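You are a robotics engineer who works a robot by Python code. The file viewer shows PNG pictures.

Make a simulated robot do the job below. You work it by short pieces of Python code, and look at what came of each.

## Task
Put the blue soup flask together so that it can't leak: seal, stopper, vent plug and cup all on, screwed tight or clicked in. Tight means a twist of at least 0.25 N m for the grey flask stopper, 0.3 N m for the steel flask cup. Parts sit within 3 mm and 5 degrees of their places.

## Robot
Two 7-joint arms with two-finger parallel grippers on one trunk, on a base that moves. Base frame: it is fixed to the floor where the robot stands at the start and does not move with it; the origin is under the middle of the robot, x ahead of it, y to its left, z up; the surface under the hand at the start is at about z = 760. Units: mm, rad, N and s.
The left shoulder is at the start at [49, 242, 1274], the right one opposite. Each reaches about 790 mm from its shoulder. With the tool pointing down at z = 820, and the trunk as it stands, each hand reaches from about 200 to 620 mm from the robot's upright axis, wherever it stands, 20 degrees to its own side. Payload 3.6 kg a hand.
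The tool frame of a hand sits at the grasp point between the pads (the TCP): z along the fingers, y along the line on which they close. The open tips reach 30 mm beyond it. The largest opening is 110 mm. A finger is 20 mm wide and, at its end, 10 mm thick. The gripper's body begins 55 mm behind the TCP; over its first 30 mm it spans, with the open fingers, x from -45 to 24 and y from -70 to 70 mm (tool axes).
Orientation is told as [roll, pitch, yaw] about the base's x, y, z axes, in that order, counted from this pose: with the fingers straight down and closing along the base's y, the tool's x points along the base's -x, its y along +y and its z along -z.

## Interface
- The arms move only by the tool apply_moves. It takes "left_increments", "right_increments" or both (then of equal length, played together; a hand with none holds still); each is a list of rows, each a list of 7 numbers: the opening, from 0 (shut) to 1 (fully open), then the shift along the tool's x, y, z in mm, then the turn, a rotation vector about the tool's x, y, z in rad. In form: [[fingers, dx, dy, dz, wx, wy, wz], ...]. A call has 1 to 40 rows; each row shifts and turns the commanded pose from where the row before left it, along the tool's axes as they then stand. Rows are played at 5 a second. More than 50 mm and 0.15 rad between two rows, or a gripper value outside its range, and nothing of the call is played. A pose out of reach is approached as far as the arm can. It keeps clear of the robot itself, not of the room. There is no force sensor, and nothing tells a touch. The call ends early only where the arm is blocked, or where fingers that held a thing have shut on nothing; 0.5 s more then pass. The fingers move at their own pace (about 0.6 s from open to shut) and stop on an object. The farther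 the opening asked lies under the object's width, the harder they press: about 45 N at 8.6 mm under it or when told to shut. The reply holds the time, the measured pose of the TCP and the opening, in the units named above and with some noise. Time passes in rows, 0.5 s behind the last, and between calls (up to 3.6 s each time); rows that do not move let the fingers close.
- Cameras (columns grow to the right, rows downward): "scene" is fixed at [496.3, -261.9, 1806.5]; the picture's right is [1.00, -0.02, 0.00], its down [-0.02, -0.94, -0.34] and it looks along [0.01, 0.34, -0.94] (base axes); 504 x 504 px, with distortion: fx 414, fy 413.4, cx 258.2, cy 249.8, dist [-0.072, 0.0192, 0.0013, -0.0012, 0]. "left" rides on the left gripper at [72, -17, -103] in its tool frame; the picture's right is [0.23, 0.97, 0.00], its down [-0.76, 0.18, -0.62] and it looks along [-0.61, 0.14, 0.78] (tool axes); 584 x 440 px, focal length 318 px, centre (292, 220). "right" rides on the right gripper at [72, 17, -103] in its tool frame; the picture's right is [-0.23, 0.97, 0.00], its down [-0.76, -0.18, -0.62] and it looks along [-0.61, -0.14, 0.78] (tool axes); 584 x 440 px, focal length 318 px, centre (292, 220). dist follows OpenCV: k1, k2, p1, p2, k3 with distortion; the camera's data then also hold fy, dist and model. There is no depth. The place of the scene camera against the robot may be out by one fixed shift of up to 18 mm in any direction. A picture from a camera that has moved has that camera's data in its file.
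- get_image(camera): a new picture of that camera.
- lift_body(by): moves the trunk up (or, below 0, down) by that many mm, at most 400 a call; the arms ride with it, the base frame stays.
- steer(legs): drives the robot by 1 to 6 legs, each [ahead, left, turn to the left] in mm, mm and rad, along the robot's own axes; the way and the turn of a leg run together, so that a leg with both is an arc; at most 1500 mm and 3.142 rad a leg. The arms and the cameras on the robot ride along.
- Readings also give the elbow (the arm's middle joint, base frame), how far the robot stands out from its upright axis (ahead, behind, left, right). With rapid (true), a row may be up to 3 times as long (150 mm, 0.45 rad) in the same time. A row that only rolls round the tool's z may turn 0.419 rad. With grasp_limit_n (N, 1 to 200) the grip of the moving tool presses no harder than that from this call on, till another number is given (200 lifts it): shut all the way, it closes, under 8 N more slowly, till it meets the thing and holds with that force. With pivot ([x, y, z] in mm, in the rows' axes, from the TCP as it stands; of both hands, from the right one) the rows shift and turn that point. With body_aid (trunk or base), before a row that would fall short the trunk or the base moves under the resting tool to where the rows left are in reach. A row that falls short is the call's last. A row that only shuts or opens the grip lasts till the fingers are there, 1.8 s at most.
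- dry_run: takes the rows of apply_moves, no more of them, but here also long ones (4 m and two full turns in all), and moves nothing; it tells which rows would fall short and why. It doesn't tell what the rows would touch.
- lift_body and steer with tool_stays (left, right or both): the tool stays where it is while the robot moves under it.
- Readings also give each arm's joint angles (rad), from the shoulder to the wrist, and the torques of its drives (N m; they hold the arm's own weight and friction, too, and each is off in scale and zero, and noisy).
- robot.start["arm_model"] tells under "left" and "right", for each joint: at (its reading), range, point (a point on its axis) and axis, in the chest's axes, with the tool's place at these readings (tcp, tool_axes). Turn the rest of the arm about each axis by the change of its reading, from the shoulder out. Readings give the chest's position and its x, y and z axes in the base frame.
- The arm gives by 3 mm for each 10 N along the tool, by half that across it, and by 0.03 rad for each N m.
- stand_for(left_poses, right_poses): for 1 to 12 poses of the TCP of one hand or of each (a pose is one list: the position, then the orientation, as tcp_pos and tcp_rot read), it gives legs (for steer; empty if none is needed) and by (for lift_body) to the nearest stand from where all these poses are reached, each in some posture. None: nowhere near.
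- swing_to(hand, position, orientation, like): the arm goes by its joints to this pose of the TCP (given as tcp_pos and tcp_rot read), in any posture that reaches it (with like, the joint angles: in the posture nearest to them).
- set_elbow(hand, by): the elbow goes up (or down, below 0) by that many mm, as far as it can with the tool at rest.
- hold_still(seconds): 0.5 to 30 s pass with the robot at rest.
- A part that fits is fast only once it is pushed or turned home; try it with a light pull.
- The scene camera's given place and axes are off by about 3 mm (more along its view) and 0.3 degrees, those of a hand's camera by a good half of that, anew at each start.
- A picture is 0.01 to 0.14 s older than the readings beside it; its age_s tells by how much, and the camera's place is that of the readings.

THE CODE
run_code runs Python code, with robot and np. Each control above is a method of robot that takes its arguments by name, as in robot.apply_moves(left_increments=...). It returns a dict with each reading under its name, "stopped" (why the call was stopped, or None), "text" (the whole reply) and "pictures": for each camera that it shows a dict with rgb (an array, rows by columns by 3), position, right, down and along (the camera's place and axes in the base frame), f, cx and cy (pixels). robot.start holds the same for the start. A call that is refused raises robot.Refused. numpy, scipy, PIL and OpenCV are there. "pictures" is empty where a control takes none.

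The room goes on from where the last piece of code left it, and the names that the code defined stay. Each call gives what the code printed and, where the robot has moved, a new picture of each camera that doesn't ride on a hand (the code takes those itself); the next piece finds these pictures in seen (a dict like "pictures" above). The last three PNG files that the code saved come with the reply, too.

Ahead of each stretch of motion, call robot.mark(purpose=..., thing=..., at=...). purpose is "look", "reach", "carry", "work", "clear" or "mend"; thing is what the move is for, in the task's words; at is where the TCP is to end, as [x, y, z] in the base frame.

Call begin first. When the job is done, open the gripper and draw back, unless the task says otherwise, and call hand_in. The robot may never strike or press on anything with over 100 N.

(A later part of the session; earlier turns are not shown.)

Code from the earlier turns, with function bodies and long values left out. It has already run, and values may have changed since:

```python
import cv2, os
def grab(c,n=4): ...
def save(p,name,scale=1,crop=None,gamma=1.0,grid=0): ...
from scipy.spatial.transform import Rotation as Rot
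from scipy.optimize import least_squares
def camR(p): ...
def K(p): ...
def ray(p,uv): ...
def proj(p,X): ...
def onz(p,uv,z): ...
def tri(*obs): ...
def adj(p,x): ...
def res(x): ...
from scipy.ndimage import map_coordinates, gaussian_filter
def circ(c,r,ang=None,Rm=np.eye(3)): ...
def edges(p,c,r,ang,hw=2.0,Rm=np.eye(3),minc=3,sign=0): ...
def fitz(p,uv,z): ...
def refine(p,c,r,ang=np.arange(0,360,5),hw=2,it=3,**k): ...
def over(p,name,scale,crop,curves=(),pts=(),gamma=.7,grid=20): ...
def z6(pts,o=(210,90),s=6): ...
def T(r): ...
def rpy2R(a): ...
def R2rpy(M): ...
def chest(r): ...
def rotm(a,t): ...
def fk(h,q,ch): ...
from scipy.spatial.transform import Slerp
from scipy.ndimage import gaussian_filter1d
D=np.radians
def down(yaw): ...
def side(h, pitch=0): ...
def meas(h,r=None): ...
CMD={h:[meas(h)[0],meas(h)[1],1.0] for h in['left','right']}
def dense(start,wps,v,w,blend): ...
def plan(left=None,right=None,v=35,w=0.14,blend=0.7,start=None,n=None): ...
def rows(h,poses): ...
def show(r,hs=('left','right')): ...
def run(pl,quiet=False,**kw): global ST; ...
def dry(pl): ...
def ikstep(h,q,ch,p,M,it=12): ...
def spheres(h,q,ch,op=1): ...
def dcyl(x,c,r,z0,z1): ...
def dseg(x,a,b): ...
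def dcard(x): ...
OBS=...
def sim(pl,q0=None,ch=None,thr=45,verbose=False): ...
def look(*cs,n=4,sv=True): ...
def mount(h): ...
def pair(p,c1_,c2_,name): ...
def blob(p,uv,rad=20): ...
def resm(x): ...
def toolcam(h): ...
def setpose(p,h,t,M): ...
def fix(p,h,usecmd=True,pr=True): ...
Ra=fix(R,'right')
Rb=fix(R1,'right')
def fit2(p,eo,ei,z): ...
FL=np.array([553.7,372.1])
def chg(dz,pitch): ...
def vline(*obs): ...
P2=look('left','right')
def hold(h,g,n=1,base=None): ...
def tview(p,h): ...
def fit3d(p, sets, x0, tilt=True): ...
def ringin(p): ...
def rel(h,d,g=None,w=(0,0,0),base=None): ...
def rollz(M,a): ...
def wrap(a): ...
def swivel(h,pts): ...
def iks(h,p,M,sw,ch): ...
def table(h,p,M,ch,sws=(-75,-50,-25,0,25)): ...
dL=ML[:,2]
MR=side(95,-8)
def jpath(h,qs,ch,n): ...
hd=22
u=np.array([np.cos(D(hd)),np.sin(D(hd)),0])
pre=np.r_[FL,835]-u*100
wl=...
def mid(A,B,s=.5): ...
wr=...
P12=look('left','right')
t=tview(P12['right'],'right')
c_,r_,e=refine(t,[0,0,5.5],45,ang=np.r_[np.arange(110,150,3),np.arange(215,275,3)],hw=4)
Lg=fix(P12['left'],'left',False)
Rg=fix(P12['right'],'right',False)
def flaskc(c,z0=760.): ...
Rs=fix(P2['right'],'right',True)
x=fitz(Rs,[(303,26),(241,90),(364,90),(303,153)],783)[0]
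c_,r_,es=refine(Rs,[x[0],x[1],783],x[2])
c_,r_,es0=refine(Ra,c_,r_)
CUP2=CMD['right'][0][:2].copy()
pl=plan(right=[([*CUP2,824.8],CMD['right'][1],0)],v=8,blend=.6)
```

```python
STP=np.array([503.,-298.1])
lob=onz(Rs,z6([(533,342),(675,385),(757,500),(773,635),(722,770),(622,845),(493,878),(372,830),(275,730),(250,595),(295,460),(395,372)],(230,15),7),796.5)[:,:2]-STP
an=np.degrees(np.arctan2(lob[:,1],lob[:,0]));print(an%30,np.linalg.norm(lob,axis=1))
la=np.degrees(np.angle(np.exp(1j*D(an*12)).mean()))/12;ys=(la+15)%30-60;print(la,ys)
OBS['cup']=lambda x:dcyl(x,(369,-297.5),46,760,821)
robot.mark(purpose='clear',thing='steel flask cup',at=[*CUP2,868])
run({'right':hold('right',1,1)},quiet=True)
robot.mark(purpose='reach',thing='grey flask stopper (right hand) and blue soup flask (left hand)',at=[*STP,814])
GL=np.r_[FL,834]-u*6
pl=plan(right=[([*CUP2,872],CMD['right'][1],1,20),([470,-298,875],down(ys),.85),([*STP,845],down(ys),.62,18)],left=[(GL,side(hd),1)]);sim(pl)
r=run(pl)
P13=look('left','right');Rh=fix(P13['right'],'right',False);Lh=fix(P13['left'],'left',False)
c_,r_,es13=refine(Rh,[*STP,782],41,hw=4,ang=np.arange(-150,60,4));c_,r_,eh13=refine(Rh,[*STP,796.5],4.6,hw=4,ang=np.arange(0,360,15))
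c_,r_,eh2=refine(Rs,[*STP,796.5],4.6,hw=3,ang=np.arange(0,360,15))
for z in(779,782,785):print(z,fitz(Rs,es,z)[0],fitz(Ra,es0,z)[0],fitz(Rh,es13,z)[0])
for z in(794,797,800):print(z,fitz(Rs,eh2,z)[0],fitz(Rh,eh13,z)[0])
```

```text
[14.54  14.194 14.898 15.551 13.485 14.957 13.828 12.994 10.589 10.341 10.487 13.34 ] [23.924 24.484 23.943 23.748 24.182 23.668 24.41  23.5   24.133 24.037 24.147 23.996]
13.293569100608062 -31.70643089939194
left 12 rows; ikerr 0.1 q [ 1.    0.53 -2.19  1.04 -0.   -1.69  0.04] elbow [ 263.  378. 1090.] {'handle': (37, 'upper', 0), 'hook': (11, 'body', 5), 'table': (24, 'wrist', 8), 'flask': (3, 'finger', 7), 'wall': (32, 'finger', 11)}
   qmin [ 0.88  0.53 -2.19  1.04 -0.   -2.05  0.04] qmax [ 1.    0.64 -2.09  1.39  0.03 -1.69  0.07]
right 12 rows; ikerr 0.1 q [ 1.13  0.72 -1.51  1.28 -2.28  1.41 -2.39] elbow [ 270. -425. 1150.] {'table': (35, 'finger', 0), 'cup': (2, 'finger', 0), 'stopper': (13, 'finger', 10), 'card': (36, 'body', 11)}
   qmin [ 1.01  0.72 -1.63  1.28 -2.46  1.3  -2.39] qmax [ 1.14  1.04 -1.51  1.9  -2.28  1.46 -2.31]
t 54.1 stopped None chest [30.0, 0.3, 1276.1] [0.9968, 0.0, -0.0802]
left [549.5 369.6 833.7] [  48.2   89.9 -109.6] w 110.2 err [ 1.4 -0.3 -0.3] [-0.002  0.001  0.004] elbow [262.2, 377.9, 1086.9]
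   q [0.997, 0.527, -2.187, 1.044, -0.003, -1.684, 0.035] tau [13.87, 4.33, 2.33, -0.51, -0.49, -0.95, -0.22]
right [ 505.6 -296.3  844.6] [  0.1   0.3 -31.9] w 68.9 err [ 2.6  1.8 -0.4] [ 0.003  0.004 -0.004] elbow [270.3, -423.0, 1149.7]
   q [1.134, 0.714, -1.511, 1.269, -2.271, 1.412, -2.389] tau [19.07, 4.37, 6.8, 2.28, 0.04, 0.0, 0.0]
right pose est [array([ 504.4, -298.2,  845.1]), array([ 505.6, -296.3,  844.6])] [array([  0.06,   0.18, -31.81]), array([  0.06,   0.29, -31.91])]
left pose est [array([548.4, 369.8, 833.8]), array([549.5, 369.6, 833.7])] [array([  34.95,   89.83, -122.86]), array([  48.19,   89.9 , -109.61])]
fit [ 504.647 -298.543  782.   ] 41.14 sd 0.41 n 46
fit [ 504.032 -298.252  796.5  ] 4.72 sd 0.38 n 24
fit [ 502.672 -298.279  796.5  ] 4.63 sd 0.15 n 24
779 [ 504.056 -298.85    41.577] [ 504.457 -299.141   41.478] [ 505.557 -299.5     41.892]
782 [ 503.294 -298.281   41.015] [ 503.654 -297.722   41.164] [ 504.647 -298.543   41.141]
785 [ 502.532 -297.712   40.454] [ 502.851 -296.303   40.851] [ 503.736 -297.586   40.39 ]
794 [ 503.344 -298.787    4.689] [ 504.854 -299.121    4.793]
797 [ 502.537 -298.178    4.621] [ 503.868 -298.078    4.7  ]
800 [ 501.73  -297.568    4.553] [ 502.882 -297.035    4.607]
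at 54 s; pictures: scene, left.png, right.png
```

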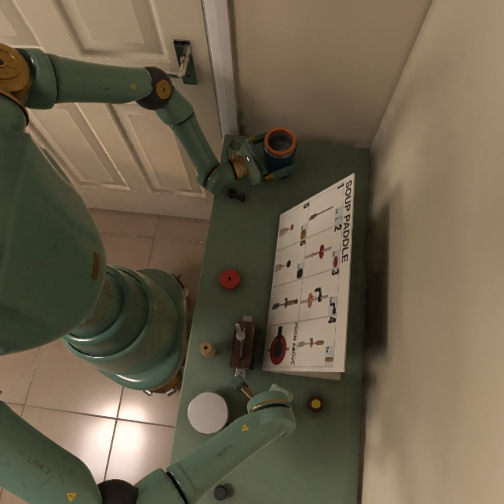

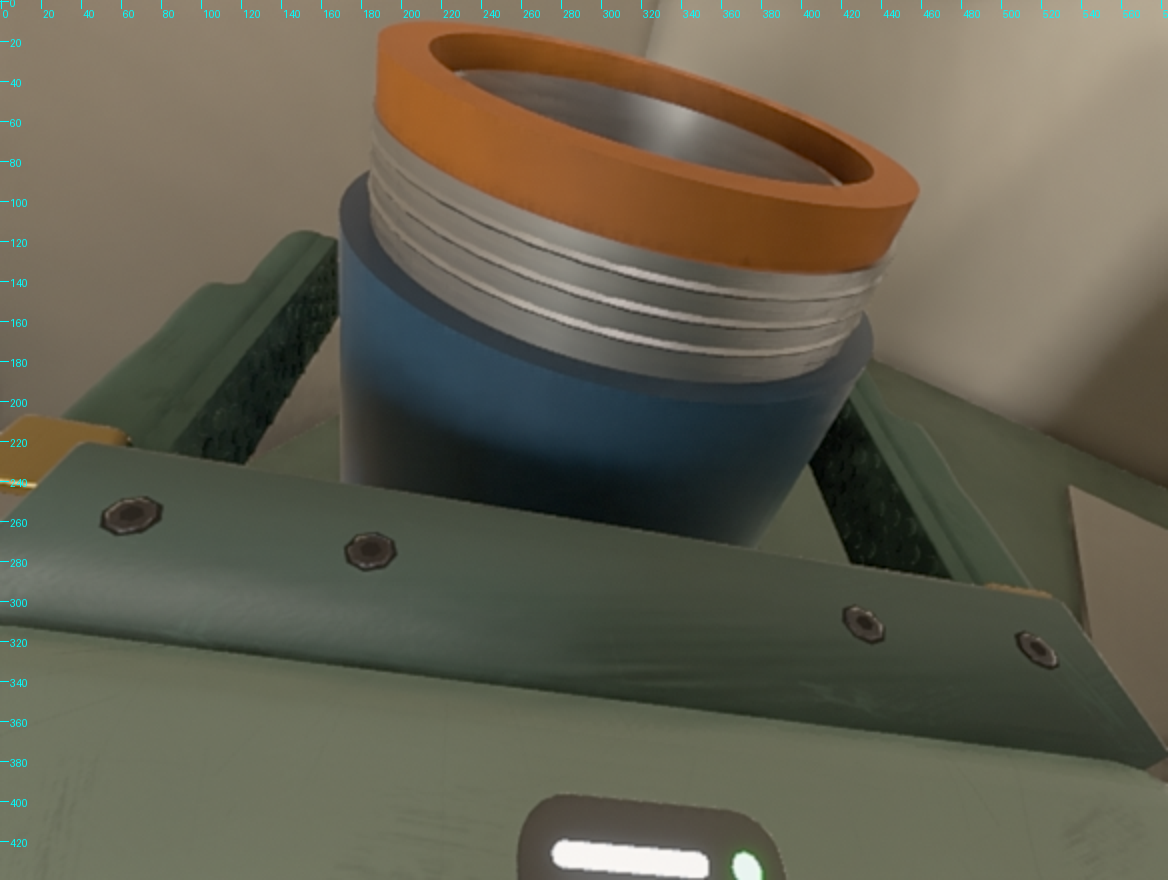

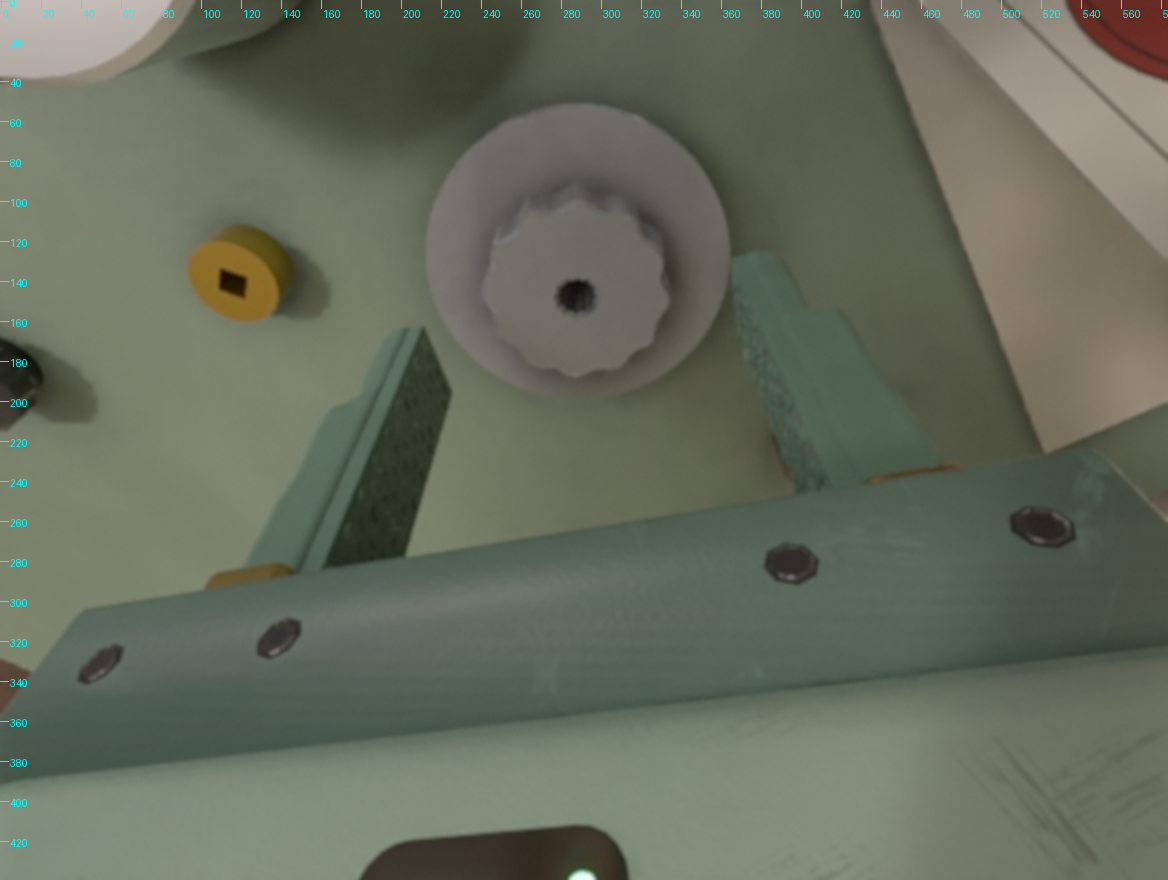

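```python
# flask in the left tool frame: its axis is along tool x
RX=np.array([[0,0,1],[0,-1,0],[1,0,0.]])
def fitcurves(p,sets,x0,tilt=False):
    def f(x):
        Rm=Rot.from_rotvec([x[3],x[4],0]).as_matrix() if tilt else np.eye(3);r=[]
        for e,rad,dz in sets:
            uv=proj(p,circ(x[:3]+Rm[:,2]*dz,rad,np.arange(0,360.1,.5),Rm));dd=e[:,None]-uv[None,:-1];k=(dd**2).sum(2).argmin(1);tg=uv[k+1]-uv[k];tg/=np.linalg.norm(tg,axis=1)[:,None];d=dd[np.arange(len(e)),k]
            r+=list(d[:,0]*tg[:,1]-d[:,1]*tg[:,0])
        return r
    o=least_squares(f,np.r_[x0,0,0] if tilt else np.array(x0,float),loss='soft_l1',f_scale=.4,x_scale=[1,1,1,.01,.01][:5 if tilt else 3]);return o.x,round(np.median(abs(o.fun)),2)
def flaskfit(p,c,hd,top=True,hw=6):
    c=np.array(c,float);near=np.arange(-62,63,4)+180+hd
    for w in(hw,3,2):
        sets=[(edges(p,c,41.05,near,w),41.05,0),(edges(p,c+[0,0,-16],45,np.r_[np.arange(70,88,2),-np.arange(70,88,2)]+180+hd,w),45,-16)]
        if top: sets+=[(edges(p,c+[0,0,7],41.05,np.arange(-100,100,4)+hd,w),41.05,7),(edges(p,c+[0,0,7],34,np.arange(0,360,6),w),34,7)]
        sets=[s for s in sets if len(s[0])]
        c,s=fitcurves(p,sets,c)
    print('ledge centre',c,s);return c,sets
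c,sets=flaskfit(Lh,[*FL,880],hd);print('in tool',Lh['T'][1].T@(c-Lh['T'][0]))
over(Lh,'a.png',3.7,(160,0,470,230),[circ(c,41.05),circ(c+[0,0,7],41.05),circ(c+[0,0,-16],45),circ(c+[0,0,-16],41)],[s[0] for s in sets])
CMD['right'][0]=Rh['T'][0].copy();CMD['left'][0]=Lh['T'][0].copy()
pl=plan(right=[([504.0,-298.1,815],down(ys),.53)],v=12,blend=.5);pl['right']+=hold('right',0,1,pl['right'][-1])
r=run(pl,grasp_limit_n=30)
P14=look('right')
```

```text
ledge centre [551.135 371.208 881.466] 0.55
in tool [47.703 -0.485  2.497]
t 56.3 stopped None chest [30.0, 0.5, 1276.1] [0.9968, 0.0, -0.0802]
right [ 502.7 -298.3  815.3] [  0.1   0.1 -31.8] w 47.2 err [-1.3 -0.2  0.3] [ 0.003  0.001 -0.002] elbow [271.8, -416.3, 1137.3]
   q [1.082, 0.677, -1.51, 1.19, -2.265, 1.34, -2.395] tau [17.77, 4.64, 5.94, 2.23, 0.16, 0.07, 0.02]
at 56 s; pictures: scene, a.png, right.png
```

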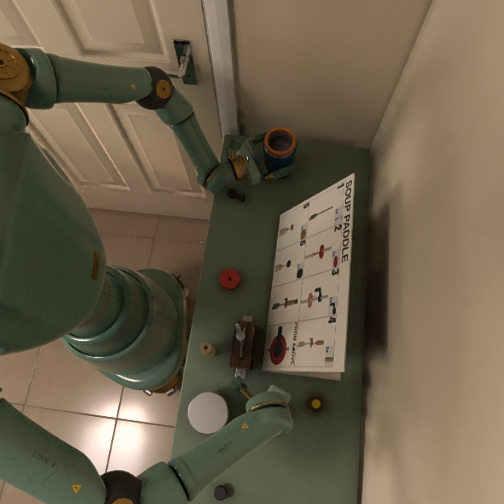

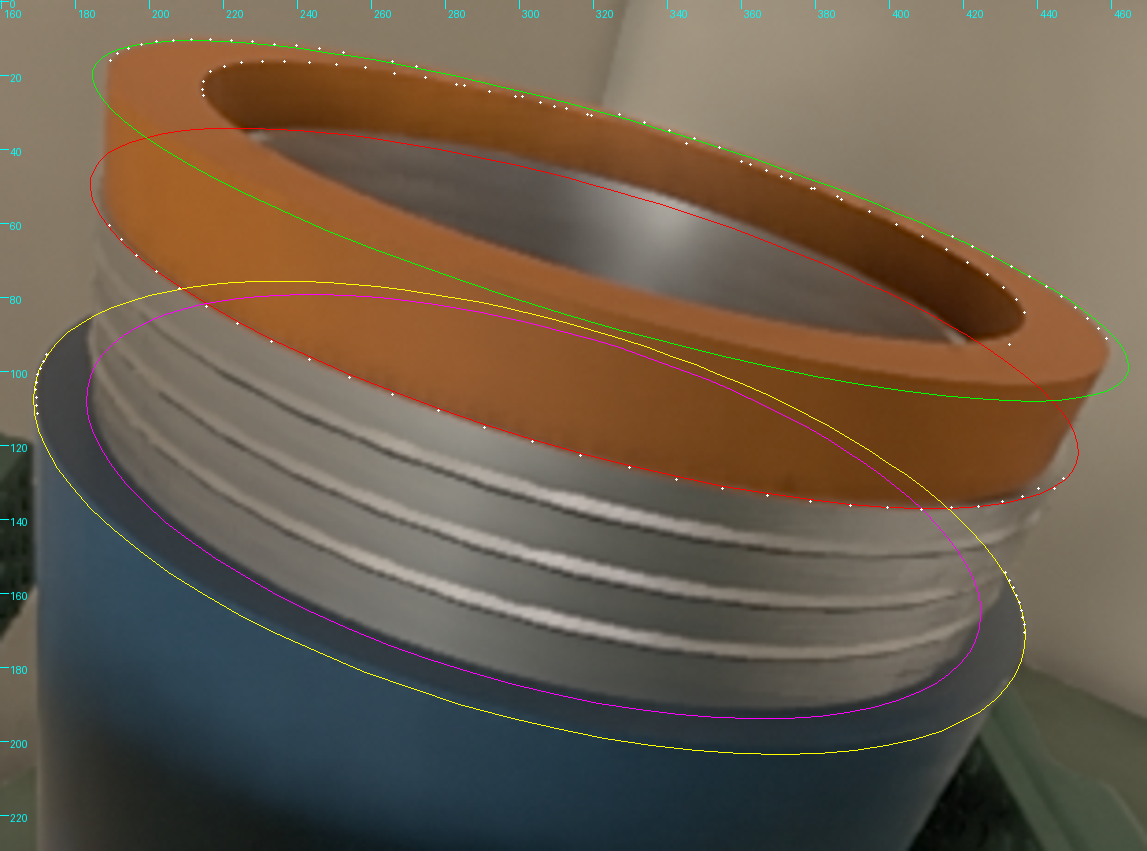

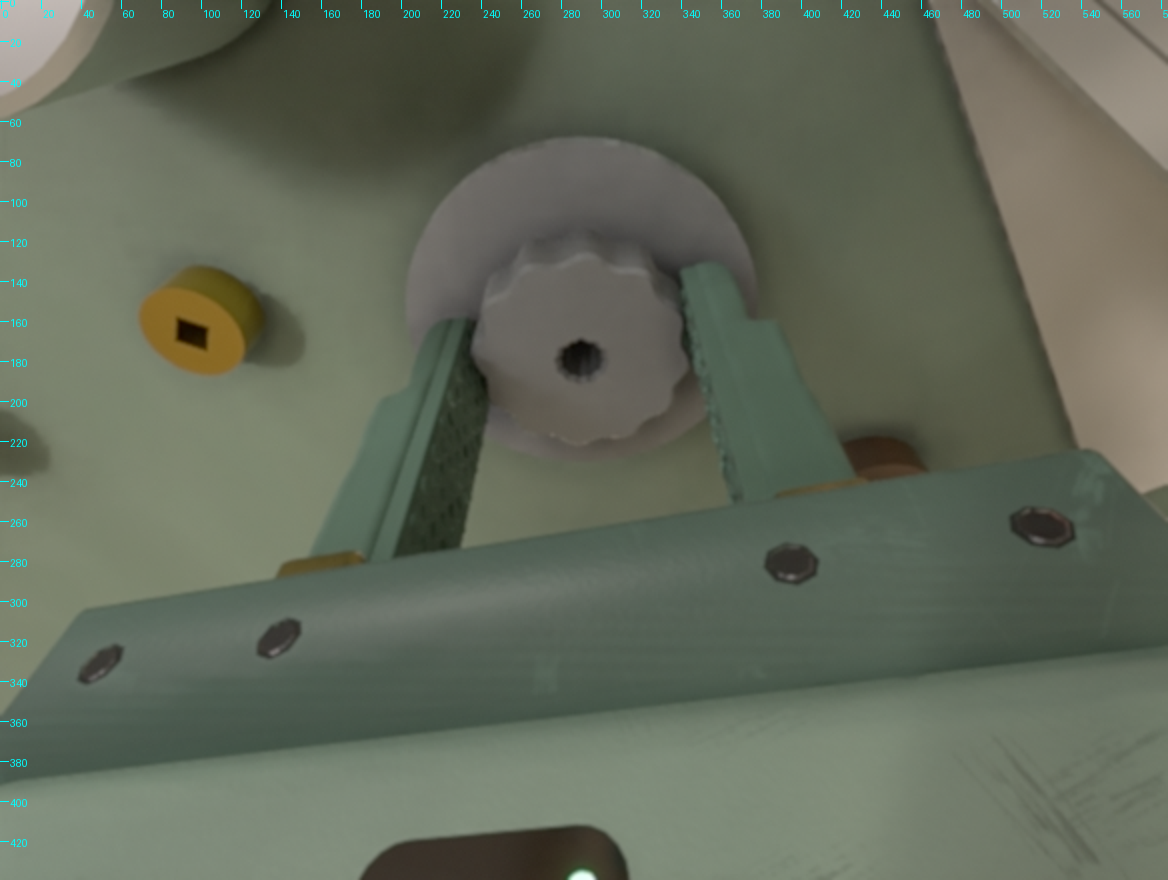

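```python
WK=np.array([437,126.]);hw_=-6;uw=np.array([np.cos(D(hw_)),np.sin(D(hw_)),0]);GW=np.r_[WK,834]-uw*5
r=run({'left':hold('left',0,1)},grasp_limit_n=200)
robot.mark(purpose='carry',thing='blue soup flask (to where both hands reach it)',at=list(map(float,GW)))
P15=look('left',sv=False)
r=run({'left':[rel('left',[z,0,0]) for z in(2,5,8)]})
P16=look('left')
def feat(A,B,box):
    a=A['rgb'].mean(2)[box[1]:box[3],box[0]:box[2]].astype(np.float32);b=B['rgb'].mean(2)[box[1]:box[3],box[0]:box[2]].astype(np.float32)
    return np.round(cv2.phaseCorrelate(a,b,cv2.createHanningWindow(a.shape[::-1],cv2.CV_32F))[0],2)
print('flask shift px',feat(P15['left'],P16['left'],(160,0,470,220)),'card shift',feat(P15['left'],P16['left'],(490,200,584,290)))
oflask=OBS.pop('flask');OBS.pop('stopper')
pl=plan(left=[(GL+[0,0,50],side(hd),0),([475,265,900],side(8),0),(GW+[0,0,45],side(hw_),0),(GW+[0,0,6],side(hw_),0,10)],v=22);sim(pl);dry(pl)
for yw in(0,20,40):
    pr=plan(right=[([500,-300,1000],down(ys),0),([470,-260,1160],down(ys+10),0),([430,-60,1160],down(yw-20),0),([*WK,1010],down(yw),0),([*WK,940],down(yw),0)]);sim(pr);dry(pr)
```

```text
t 57.3 stopped None chest [29.9, 0.6, 1276.0] [0.9968, 0.0, -0.0802]
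left [549.1 369.7 833.5] [  24.3   89.9 -133.5] w 91.1 err [ 0.1 -0.  -0.3] [-0.001  0.001  0.004] elbow [262.2, 377.9, 1086.9]
   q [0.997, 0.529, -2.185, 1.045, -0.003, -1.684, 0.035] tau [15.13, 4.3, 2.74, -0.27, -0.68, -1.2, -0.23]
t 58.5 stopped None chest [30.2, 0.6, 1276.0] [0.9968, 0.0, -0.0803]
left [548.4 370.7 842.7] [  23.4   89.8 -134.5] w 91.1 err [-0.6  1.   0.9] [-0.003  0.003  0.002] elbow [263.5, 387.7, 1096.9]
   q [1.018, 0.56, -2.178, 1.108, -0.002, -1.705, 0.016] tau [14.85, 3.04, 2.79, -1.03, -0.92, -1.39, -0.24]
flask shift px [0.04 0.53] card shift [-6.37  7.21]
left 22 rows; ikerr 0.0 q [ 0.93  0.36 -2.25  1.47 -0.17 -2.01 -0.11] elbow [ 262.  331. 1062.] {'hook': (25, 'body', 0), 'table': (33, 'wrist', 0)}
   qmin [ 0.93  0.36 -2.25  1.1  -0.17 -2.05 -0.17] qmax [ 1.11  0.69 -2.17  1.69  0.01 -1.7   0.02]
every row is in reach
right 29 rows; ikerr 0.0 q [ 1.34 -0.24 -1.64  1.01 -2.35  1.7  -2.37] elbow [ 330. -138. 1182.] {'card': (27, 'body', 0), 'table': (25, 'finger', 0)}
   qmin [ 1.09 -0.24 -1.64  1.01 -2.35  1.34 -2.56] qmax [ 1.78  0.9  -1.44  1.82 -2.18  2.13 -2.15]
every row is in reach
right 29 rows; ikerr 0.0 q [ 1.36 -0.24 -1.68  1.01 -2.3   1.67 -2.7 ] elbow [ 332. -138. 1187.] {'card': (27, 'body', 0), 'table': (25, 'finger', 0)}
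   qmin [ 1.09 -0.24 -1.68  1.01 -2.3   1.34 -2.7 ] qmax [ 1.78  0.9  -1.47  1.82 -2.15  2.11 -2.37]
every row is in reach
right 29 rows; ikerr 4.5 q [ 1.42 -0.25 -1.78  1.01 -2.16  1.59 -3.  ] elbow [ 335. -135. 1202.] {'card': (27, 'body', 0), 'table': (25, 'finger', 0)}
   qmin [ 1.09 -0.25 -1.78  1.01 -2.27  1.34 -3.  ] qmax [ 1.79  0.9  -1.5   1.82 -2.11  2.1  -2.37]
every row is in reach
at 59 s; pictures: scene, left.png
```

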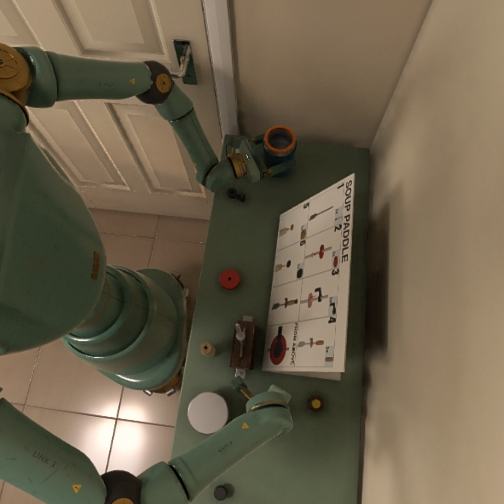

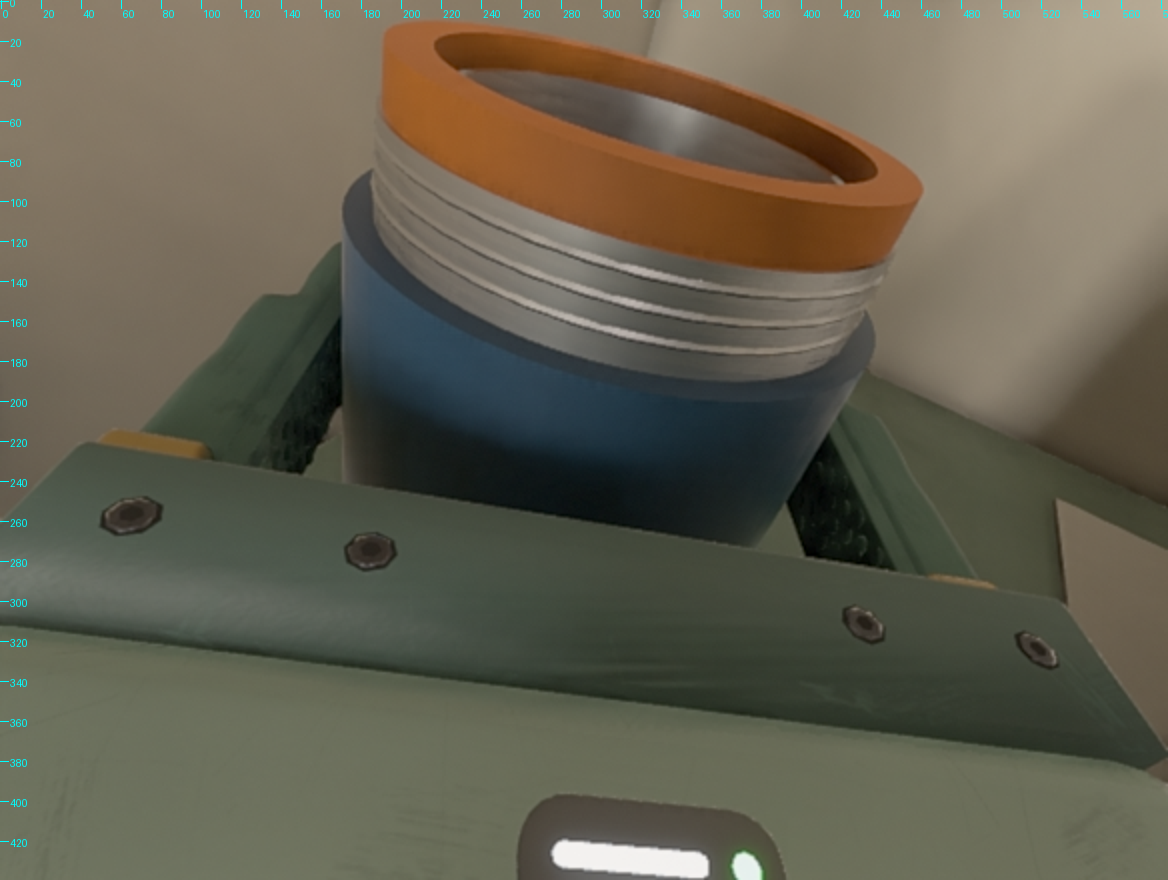

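```python
pl=plan(left=[(GL+[0,0,50],side(hd),0),([475,265,900],side(8),0),(GW+[0,0,40],side(hw_),0),(GW+[0,0,8],side(hw_),0,12),(GW+[0,0,-0.6],side(hw_),0,3)],v=23)
pr=plan(right=[([500,-300,1000],down(ys),0),([470,-265,1168],down(ys+10),0),([425,-50,1168],down(5),0),([*WK,1030],down(24),0),([*WK,965],down(24),0,22)])
n=len(pr['right']);pl['left']+=[pl['left'][-1]]*(n-len(pl['left']));pl.update(pr);sim(pl)
print('stopper-rod',min(OBS['rod'](a[0]+a[1][:,2]*35)-42 for a in pl['right']),'flask-card',min(OBS['card'](a[0]+a[1][:,2]*5+[0,0,-74]+np.array([45*np.cos(k),45*np.sin(k),0])) for a in pl['left'] for k in(-1.2,-.8,-.4,0)))
robot.mark(purpose='carry',thing='blue soup flask (left hand) and grey flask stopper (right hand)',at=[*WK,925])
r=run(pl)
P17=look('left','right')
```

```text
left 30 rows; ikerr 0.1 q [ 0.91  0.35 -2.26  1.43 -0.17 -2.   -0.09] elbow [ 260.  327. 1059.] {'hook': (25, 'body', 0), 'table': (26, 'box', 22)}
   qmin [ 0.91  0.35 -2.26  1.1  -0.17 -2.04 -0.16] qmax [ 1.11  0.69 -2.17  1.68  0.01 -1.7   0.02]
right 30 rows; ikerr 0.1 q [ 1.41 -0.23 -1.67  1.06 -2.27  1.71 -2.77] elbow [ 338. -142. 1202.] {'card': (27, 'body', 0), 'table': (25, 'finger', 0)}
   qmin [ 1.09 -0.23 -1.67  1.06 -2.27  1.34 -2.77] qmax [ 1.8   0.91 -1.47  1.82 -2.14  2.12 -2.37]
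stopper-rod 11.000002362617906 flask-card 55.42764972663252
t 64.8 stopped None chest [29.7, 0.2, 1274.7] [0.9967, 0.0, -0.0808]
left [432.6 124.9 833.9] [-176.2   89.9   -2. ] w 91.1 err [ 0.6 -1.6  0.5] [-0.    -0.002  0.004] elbow [254.5, 332.8, 1056.5]
   q [0.89, 0.37, -2.206, 1.443, -0.225, -1.969, -0.138] tau [11.89, 0.36, 3.21, 2.75, -1.19, -1.49, -0.16]
right [436.3 126.9 964. ] [-0.2  0.1 23.7] w 47.1 err [-0.7  0.9 -1. ] [-0.004  0.    -0.006] elbow [338.9, -141.1, 1206.2]
   q [1.435, -0.23, -1.693, 1.073, -2.241, 1.691, -2.742] tau [20.34, -1.59, 6.92, 1.64, 0.13, 0.1, -0.04]
at 65 s; pictures: scene, left.png, right.png
```

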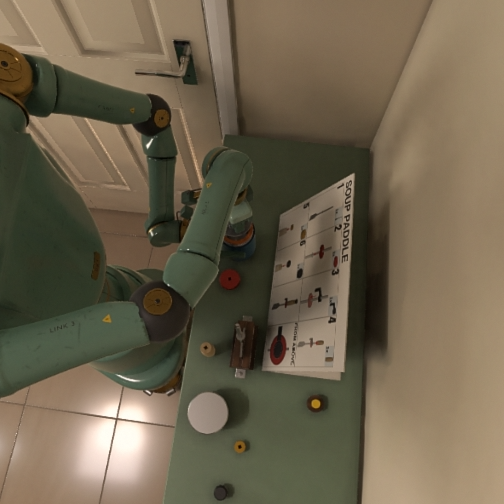

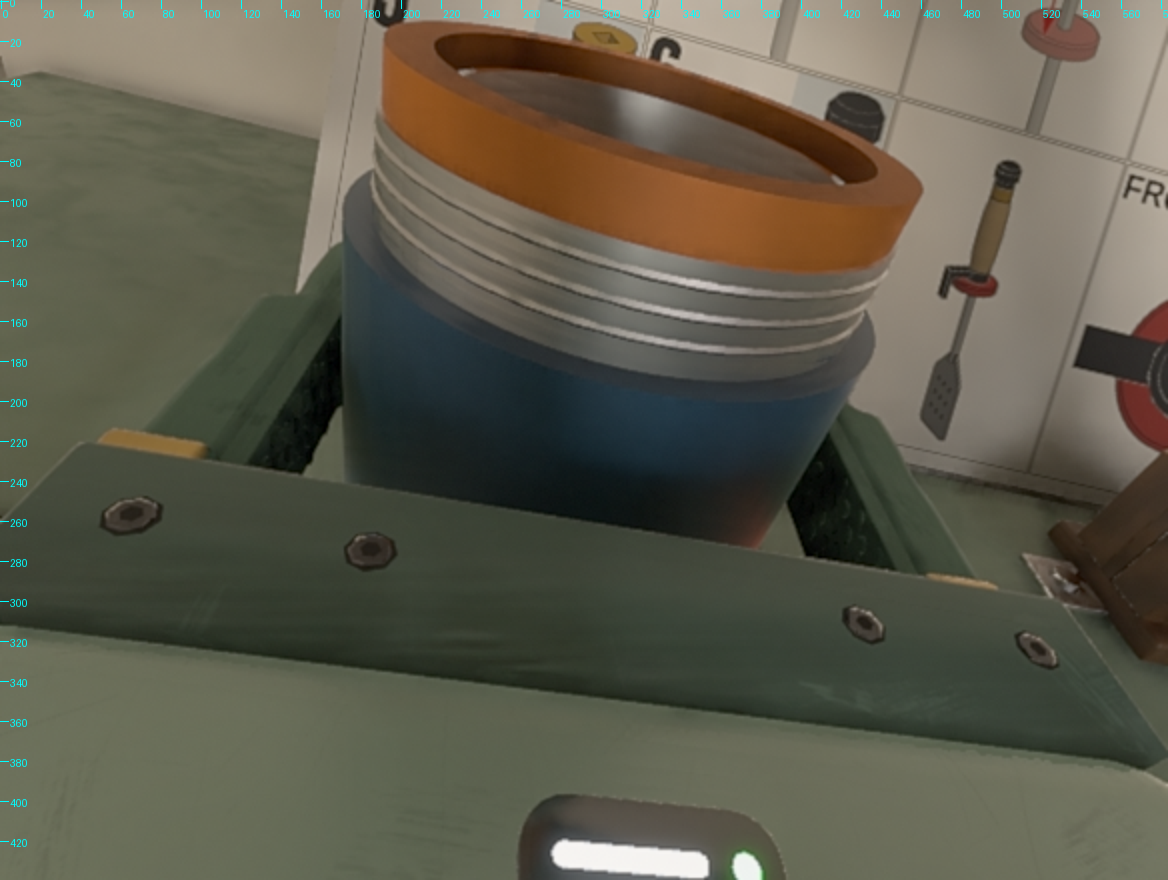

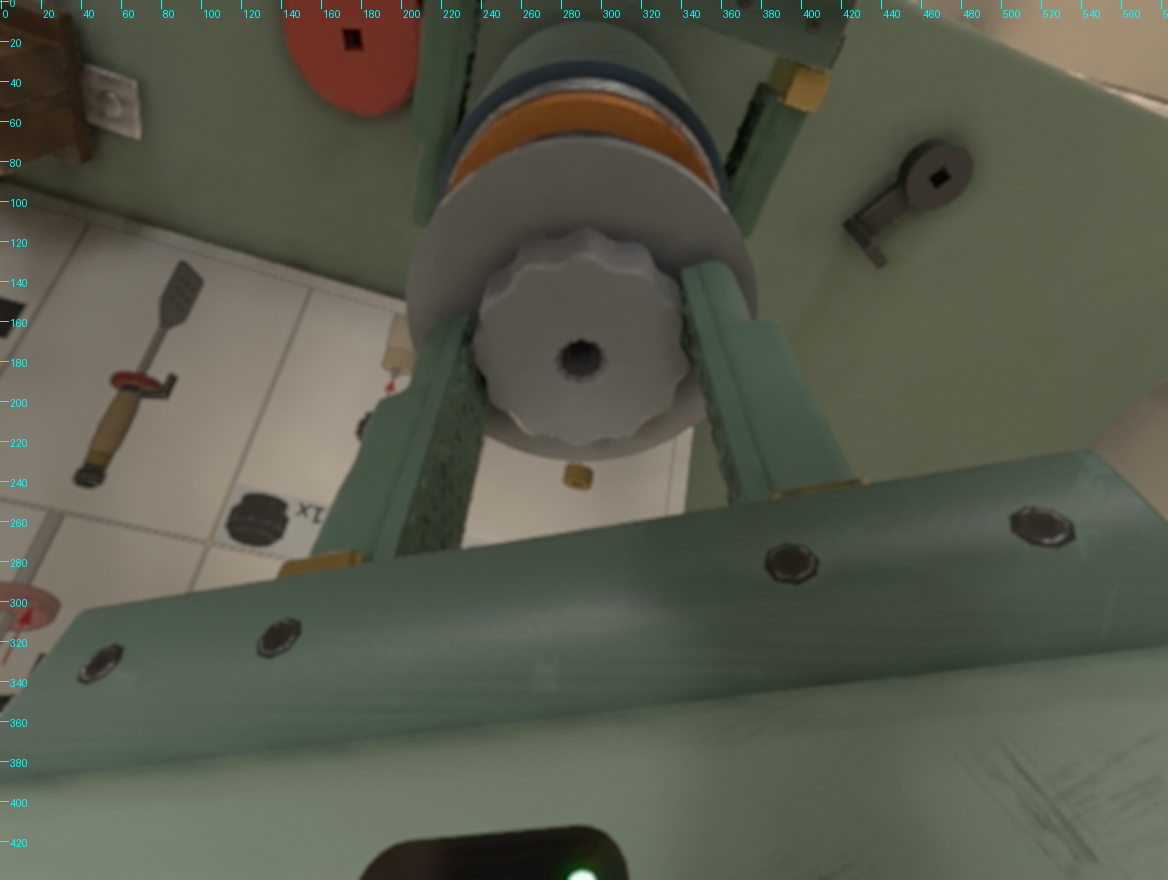

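```python
t=tview(P17['right'],'right');Ri=fix(P17['right'],'right',False);Li=fix(P17['left'],'left',False)
cs,r_,es=refine(t,[0,0,32],41,ang=np.r_[np.arange(-70,85,4),np.arange(150,215,4)],hw=3)
print('flange',fit3d(t,[(es,40.9,0)],cs,False),fit3d(t,[(es,40.9,0)],cs))
ch_,r_,eh=refine(t,[0,0,17.5],4.7,ang=np.arange(0,360,10),hw=3,sign=1)
zt=Ri['T'][0][2]-887.5
cr_,r_,er_=refine(t,[0,0,zt+7],41,ang=np.arange(-45,75,3),hw=4)
cb_,r_,eb_=refine(t,[0,0,zt+22.5],45.5,ang=np.arange(-50,80,3),hw=3,sign=1)
for e,rad,z in((er_,41.05,zt+7),(eb_,45.6,zt+22.5)):
    X=onz(t,e,z)[:,:2];print(least_squares(lambda x:np.linalg.norm(X-x,axis=1)-rad,[0,0],loss='soft_l1',f_scale=.2).x)
over(t,'a.png',5.5,(190,0,390,240),[circ([0,0,zt],41.05),circ([0,0,zt],34),circ([0,0,zt+22.5],45.6)],[es,eh,er_,eb_])
# refine the flask's sizes in the left view
Lj=fix(P16['left'],'left',False,False)
A=lambda pts:z6(pts,(160,0),3.7)
top_o=A([(108,66),(200,40),(400,63),(700,135),(950,235),(1060,297),(1109,350),(1020,385),(900,372),(700,328),(500,269),(300,192),(170,126)])
top_i=A([(203,90),(280,61),(520,97),(800,187),(1000,285),(1025,318),(950,344),(700,304),(450,225),(260,140)])
bot=sets[0][0];sh_o=A([(36,400),(50,350),(1024,625),(1005,573),(780,741),(500,700),(250,598)]);sh_i=A([(780,708),(500,668),(250,566),(130,482),(930,682)])
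def f(x):
    r=[]
    for e,rad,dz in((top_o,41.05,x[3]),(top_i,34,x[3]),(bot,41.05,0),(sh_o,x[4],-x[5]),(sh_i,x[6],-x[5])):
        uv=proj(Lh,circ(x[:3]+[0,0,dz],rad,np.arange(0,360.1,.5)));dd=e[:,None]-uv[None,:-1];k=(dd**2).sum(2).argmin(1);tg=uv[k+1]-uv[k];tg/=np.linalg.norm(tg,axis=1)[:,None];d=dd[np.arange(len(e)),k];r+=list(d[:,0]*tg[:,1]-d[:,1]*tg[:,0])
    return r
o=least_squares(f,[553,372,880,7,45.5,15,41],loss='soft_l1',f_scale=.5);print(o.x,np.median(abs(o.fun)),Lh['T'][1].T@(o.x[:3]-Lh['T'][0]));FX=o.x
```

```text
right pose est [array([434.1, 124. , 962.9]), array([436.3, 126.9, 964. ])] [array([-0.24, -0.05, 23.81]), array([-0.23,  0.11, 23.66])]
left pose est [array([432. , 125.3, 834.7]), array([432.6, 124.9, 833.9])] [array([-153.68,   89.87,   20.4 ]), array([-176.24,   89.9 ,   -2.01])]
fit [-0.272  0.114 32.   ] 41.19 sd 0.45 n 53
flange (array([ 0.278,  0.255, 30.971]), np.float64(0.197)) (array([-0.325, -0.044, 33.335,  0.012, -0.046]), np.float64(0.075))
fit [-0.015 -0.001 17.5  ] 4.63 sd 0.26 n 36
fit [ 3.441  1.094 82.965] 39.55 sd 0.12 n 40
fit [-0.479  0.017 98.465] 45.6 sd 0.31 n 40
[1.753 0.659]
[-0.485  0.037]
[553.763 371.982 880.263   8.299  45.683  14.939  42.12 ] 0.4060447312020277 [46.505 -0.211  5.225]
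at 65 s; pictures: a.png
```

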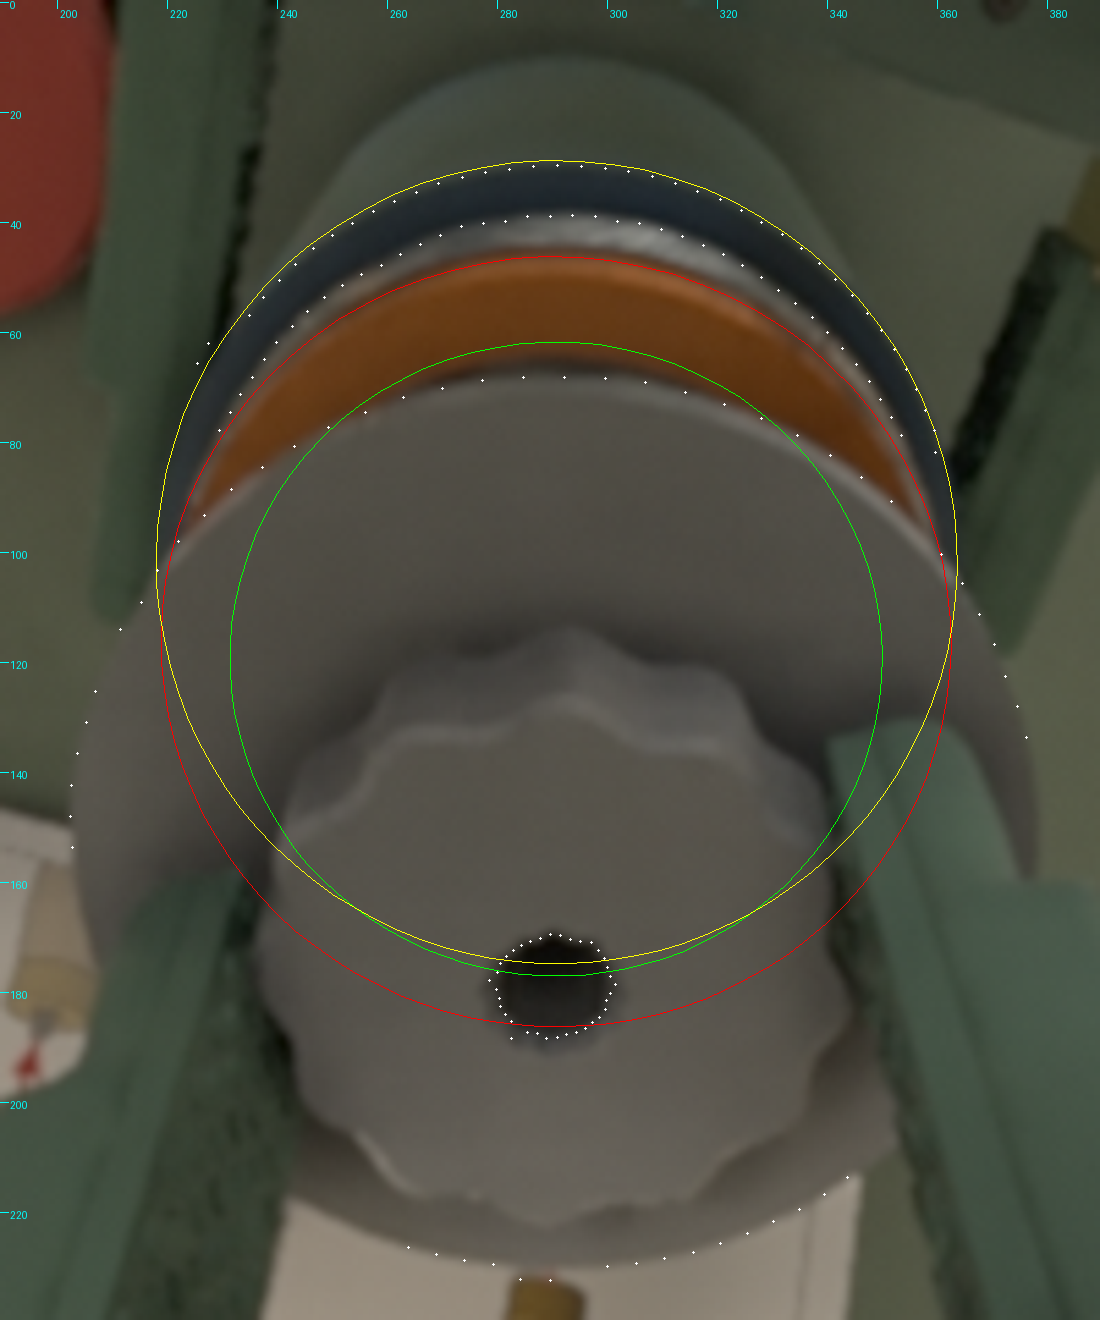

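```python
CMD['right'][0]=Ri['T'][0].copy();CMD['left'][0]=Li['T'][0].copy()
tg=rel('right',[-.5,0,22.5])
r=run(plan(right=[tg],v=8,blend=.5))
P18=look('left','right',sv=False);Lk=setpose(P18['left'],'left',*Li['T'])
FC=Li['T'][0]+Li['T'][1]@np.array([46.5,0.2,5.3]);print(FC)
over(Lk,'a.png',3.7,(160,0,470,230),[circ(FC+[0,0,8.2],41.05),circ(FC+[0,0,12],30),circ(FC+[0,0,18],30)])
t=tview(P18['right'],'right');zt-=22.5+.7
over(t,'b.png',5,(190,0,390,240),[circ([0,0,zt+23],45.6),circ([0,0,zt+23],42)])
```

```text
t 66.3 stopped None chest [29.7, 0.2, 1274.7] [0.9967, 0.0, -0.0808]
right [435.9 125.6 941.9] [-0.2  0.1 23.7] w 47.1 err [ 0.3 -0.1  0.9] [-0.004  0.    -0.006] elbow [332.2, -134.1, 1192.7]
   q [1.391, -0.244, -1.714, 1.025, -2.246, 1.648, -2.747] tau [19.81, -2.34, 6.8, 1.7, 0.19, 0.01, -0.05]
[437.449 124.362 880.804]
at 66 s; pictures: scene, a.png, b.png
```

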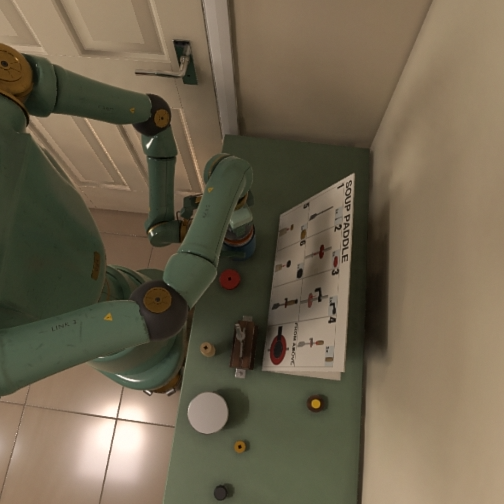

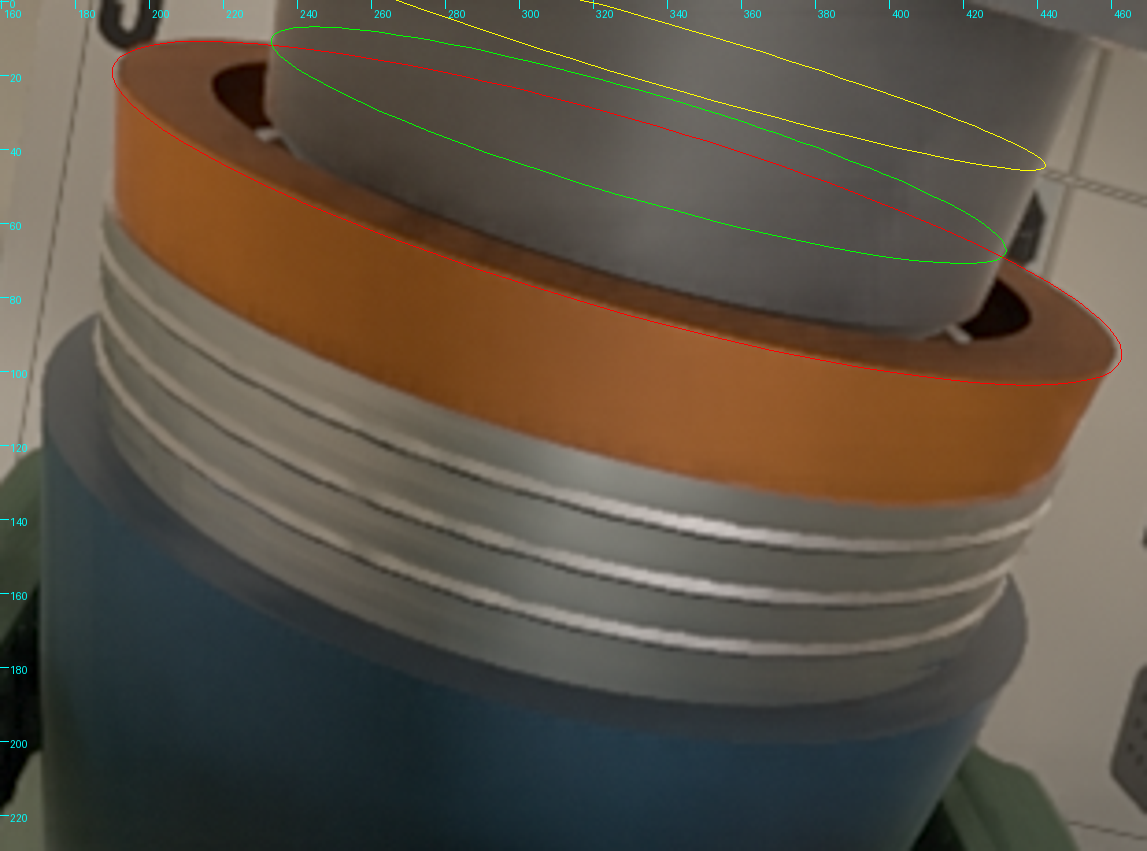

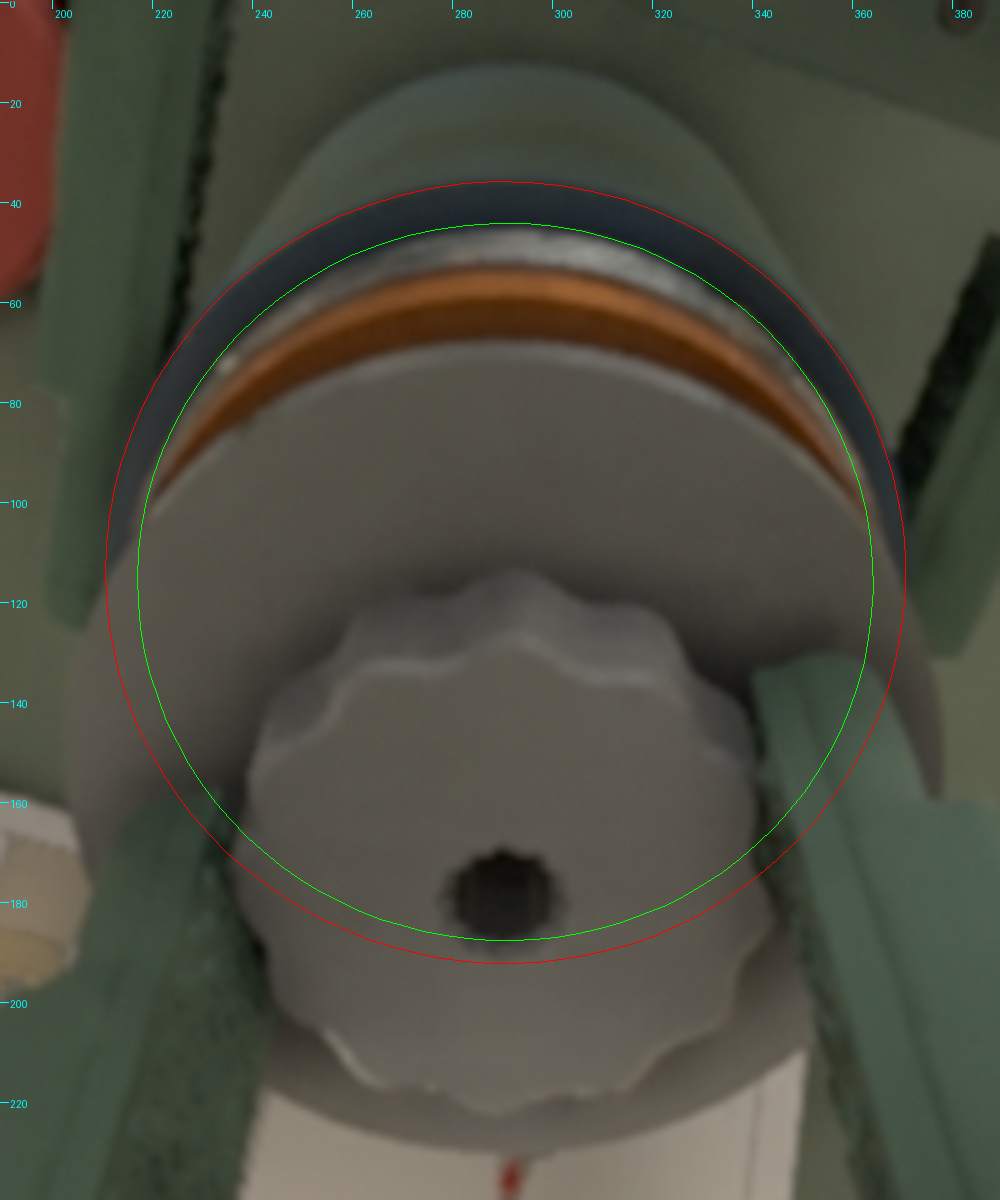

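```python
r=run(plan(right=[rel('right',[-.2,0.2,13])],v=3,blend=.5))
P19=look('left','right',sv=False);Lk=setpose(P19['left'],'left',*Li['T'])
def prof(p,rad=41,z0=-18,z1=26,ang=np.arange(-25,26,2)):
    p=setpose(p,'left',*Li['T']);zs=np.arange(z0,z1,.05);o=[]
    for z in zs:
        uv=proj(p,circ(FC+[0,0,z],rad,ang+180+hw_));o.append([map_coordinates(p['rgb'][...,k],[uv[:,1],uv[:,0]],order=1,mode='nearest').mean() for k in range(3)])
    o=np.array(o);g=np.linalg.norm(gaussian_filter1d(o,2,axis=0,order=1),axis=1)
    from scipy.signal import find_peaks
    k=find_peaks(g,height=.8,distance=8)[0];print([(round(float(zs[i]),2),round(float(g[i]),1)) for i in k])
prof(P19['left'])
save(P19['left'],'a.png',3.5,(160,0,490,230),.7,20)
```

```text
t 67.9 stopped None chest [29.4, 0.3, 1275.0] [0.9968, -0.0001, -0.0804]
right [436.3 126.3 931.1] [-0.2  0.2 23.7] w 47.1 err [0.6 0.4 3.1] [-0.005  0.002 -0.005] elbow [328.7, -132.5, 1184.2]
   q [1.353, -0.257, -1.696, 0.988, -2.285, 1.651, -2.77] tau [15.99, -2.86, 4.77, 1.41, -0.02, -0.32, -0.01]
[(-15.45, 4.7), (-11.7, 2.1), (-11.15, 11.9), (-10.3, 9.1), (-7.6, 3.3), (-7.15, 13.1), (-6.3, 9.1), (-3.55, 4.9), (-3.1, 14.7), (-2.3, 10.1), (0.2, 5.6), (8.45, 8.4), (9.9, 1.8), (16.25, 7.4), (21.2, 1.7), (22.05, 2.6), (22.85, 1.0)]
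at 68 s; pictures: scene, a.png
```

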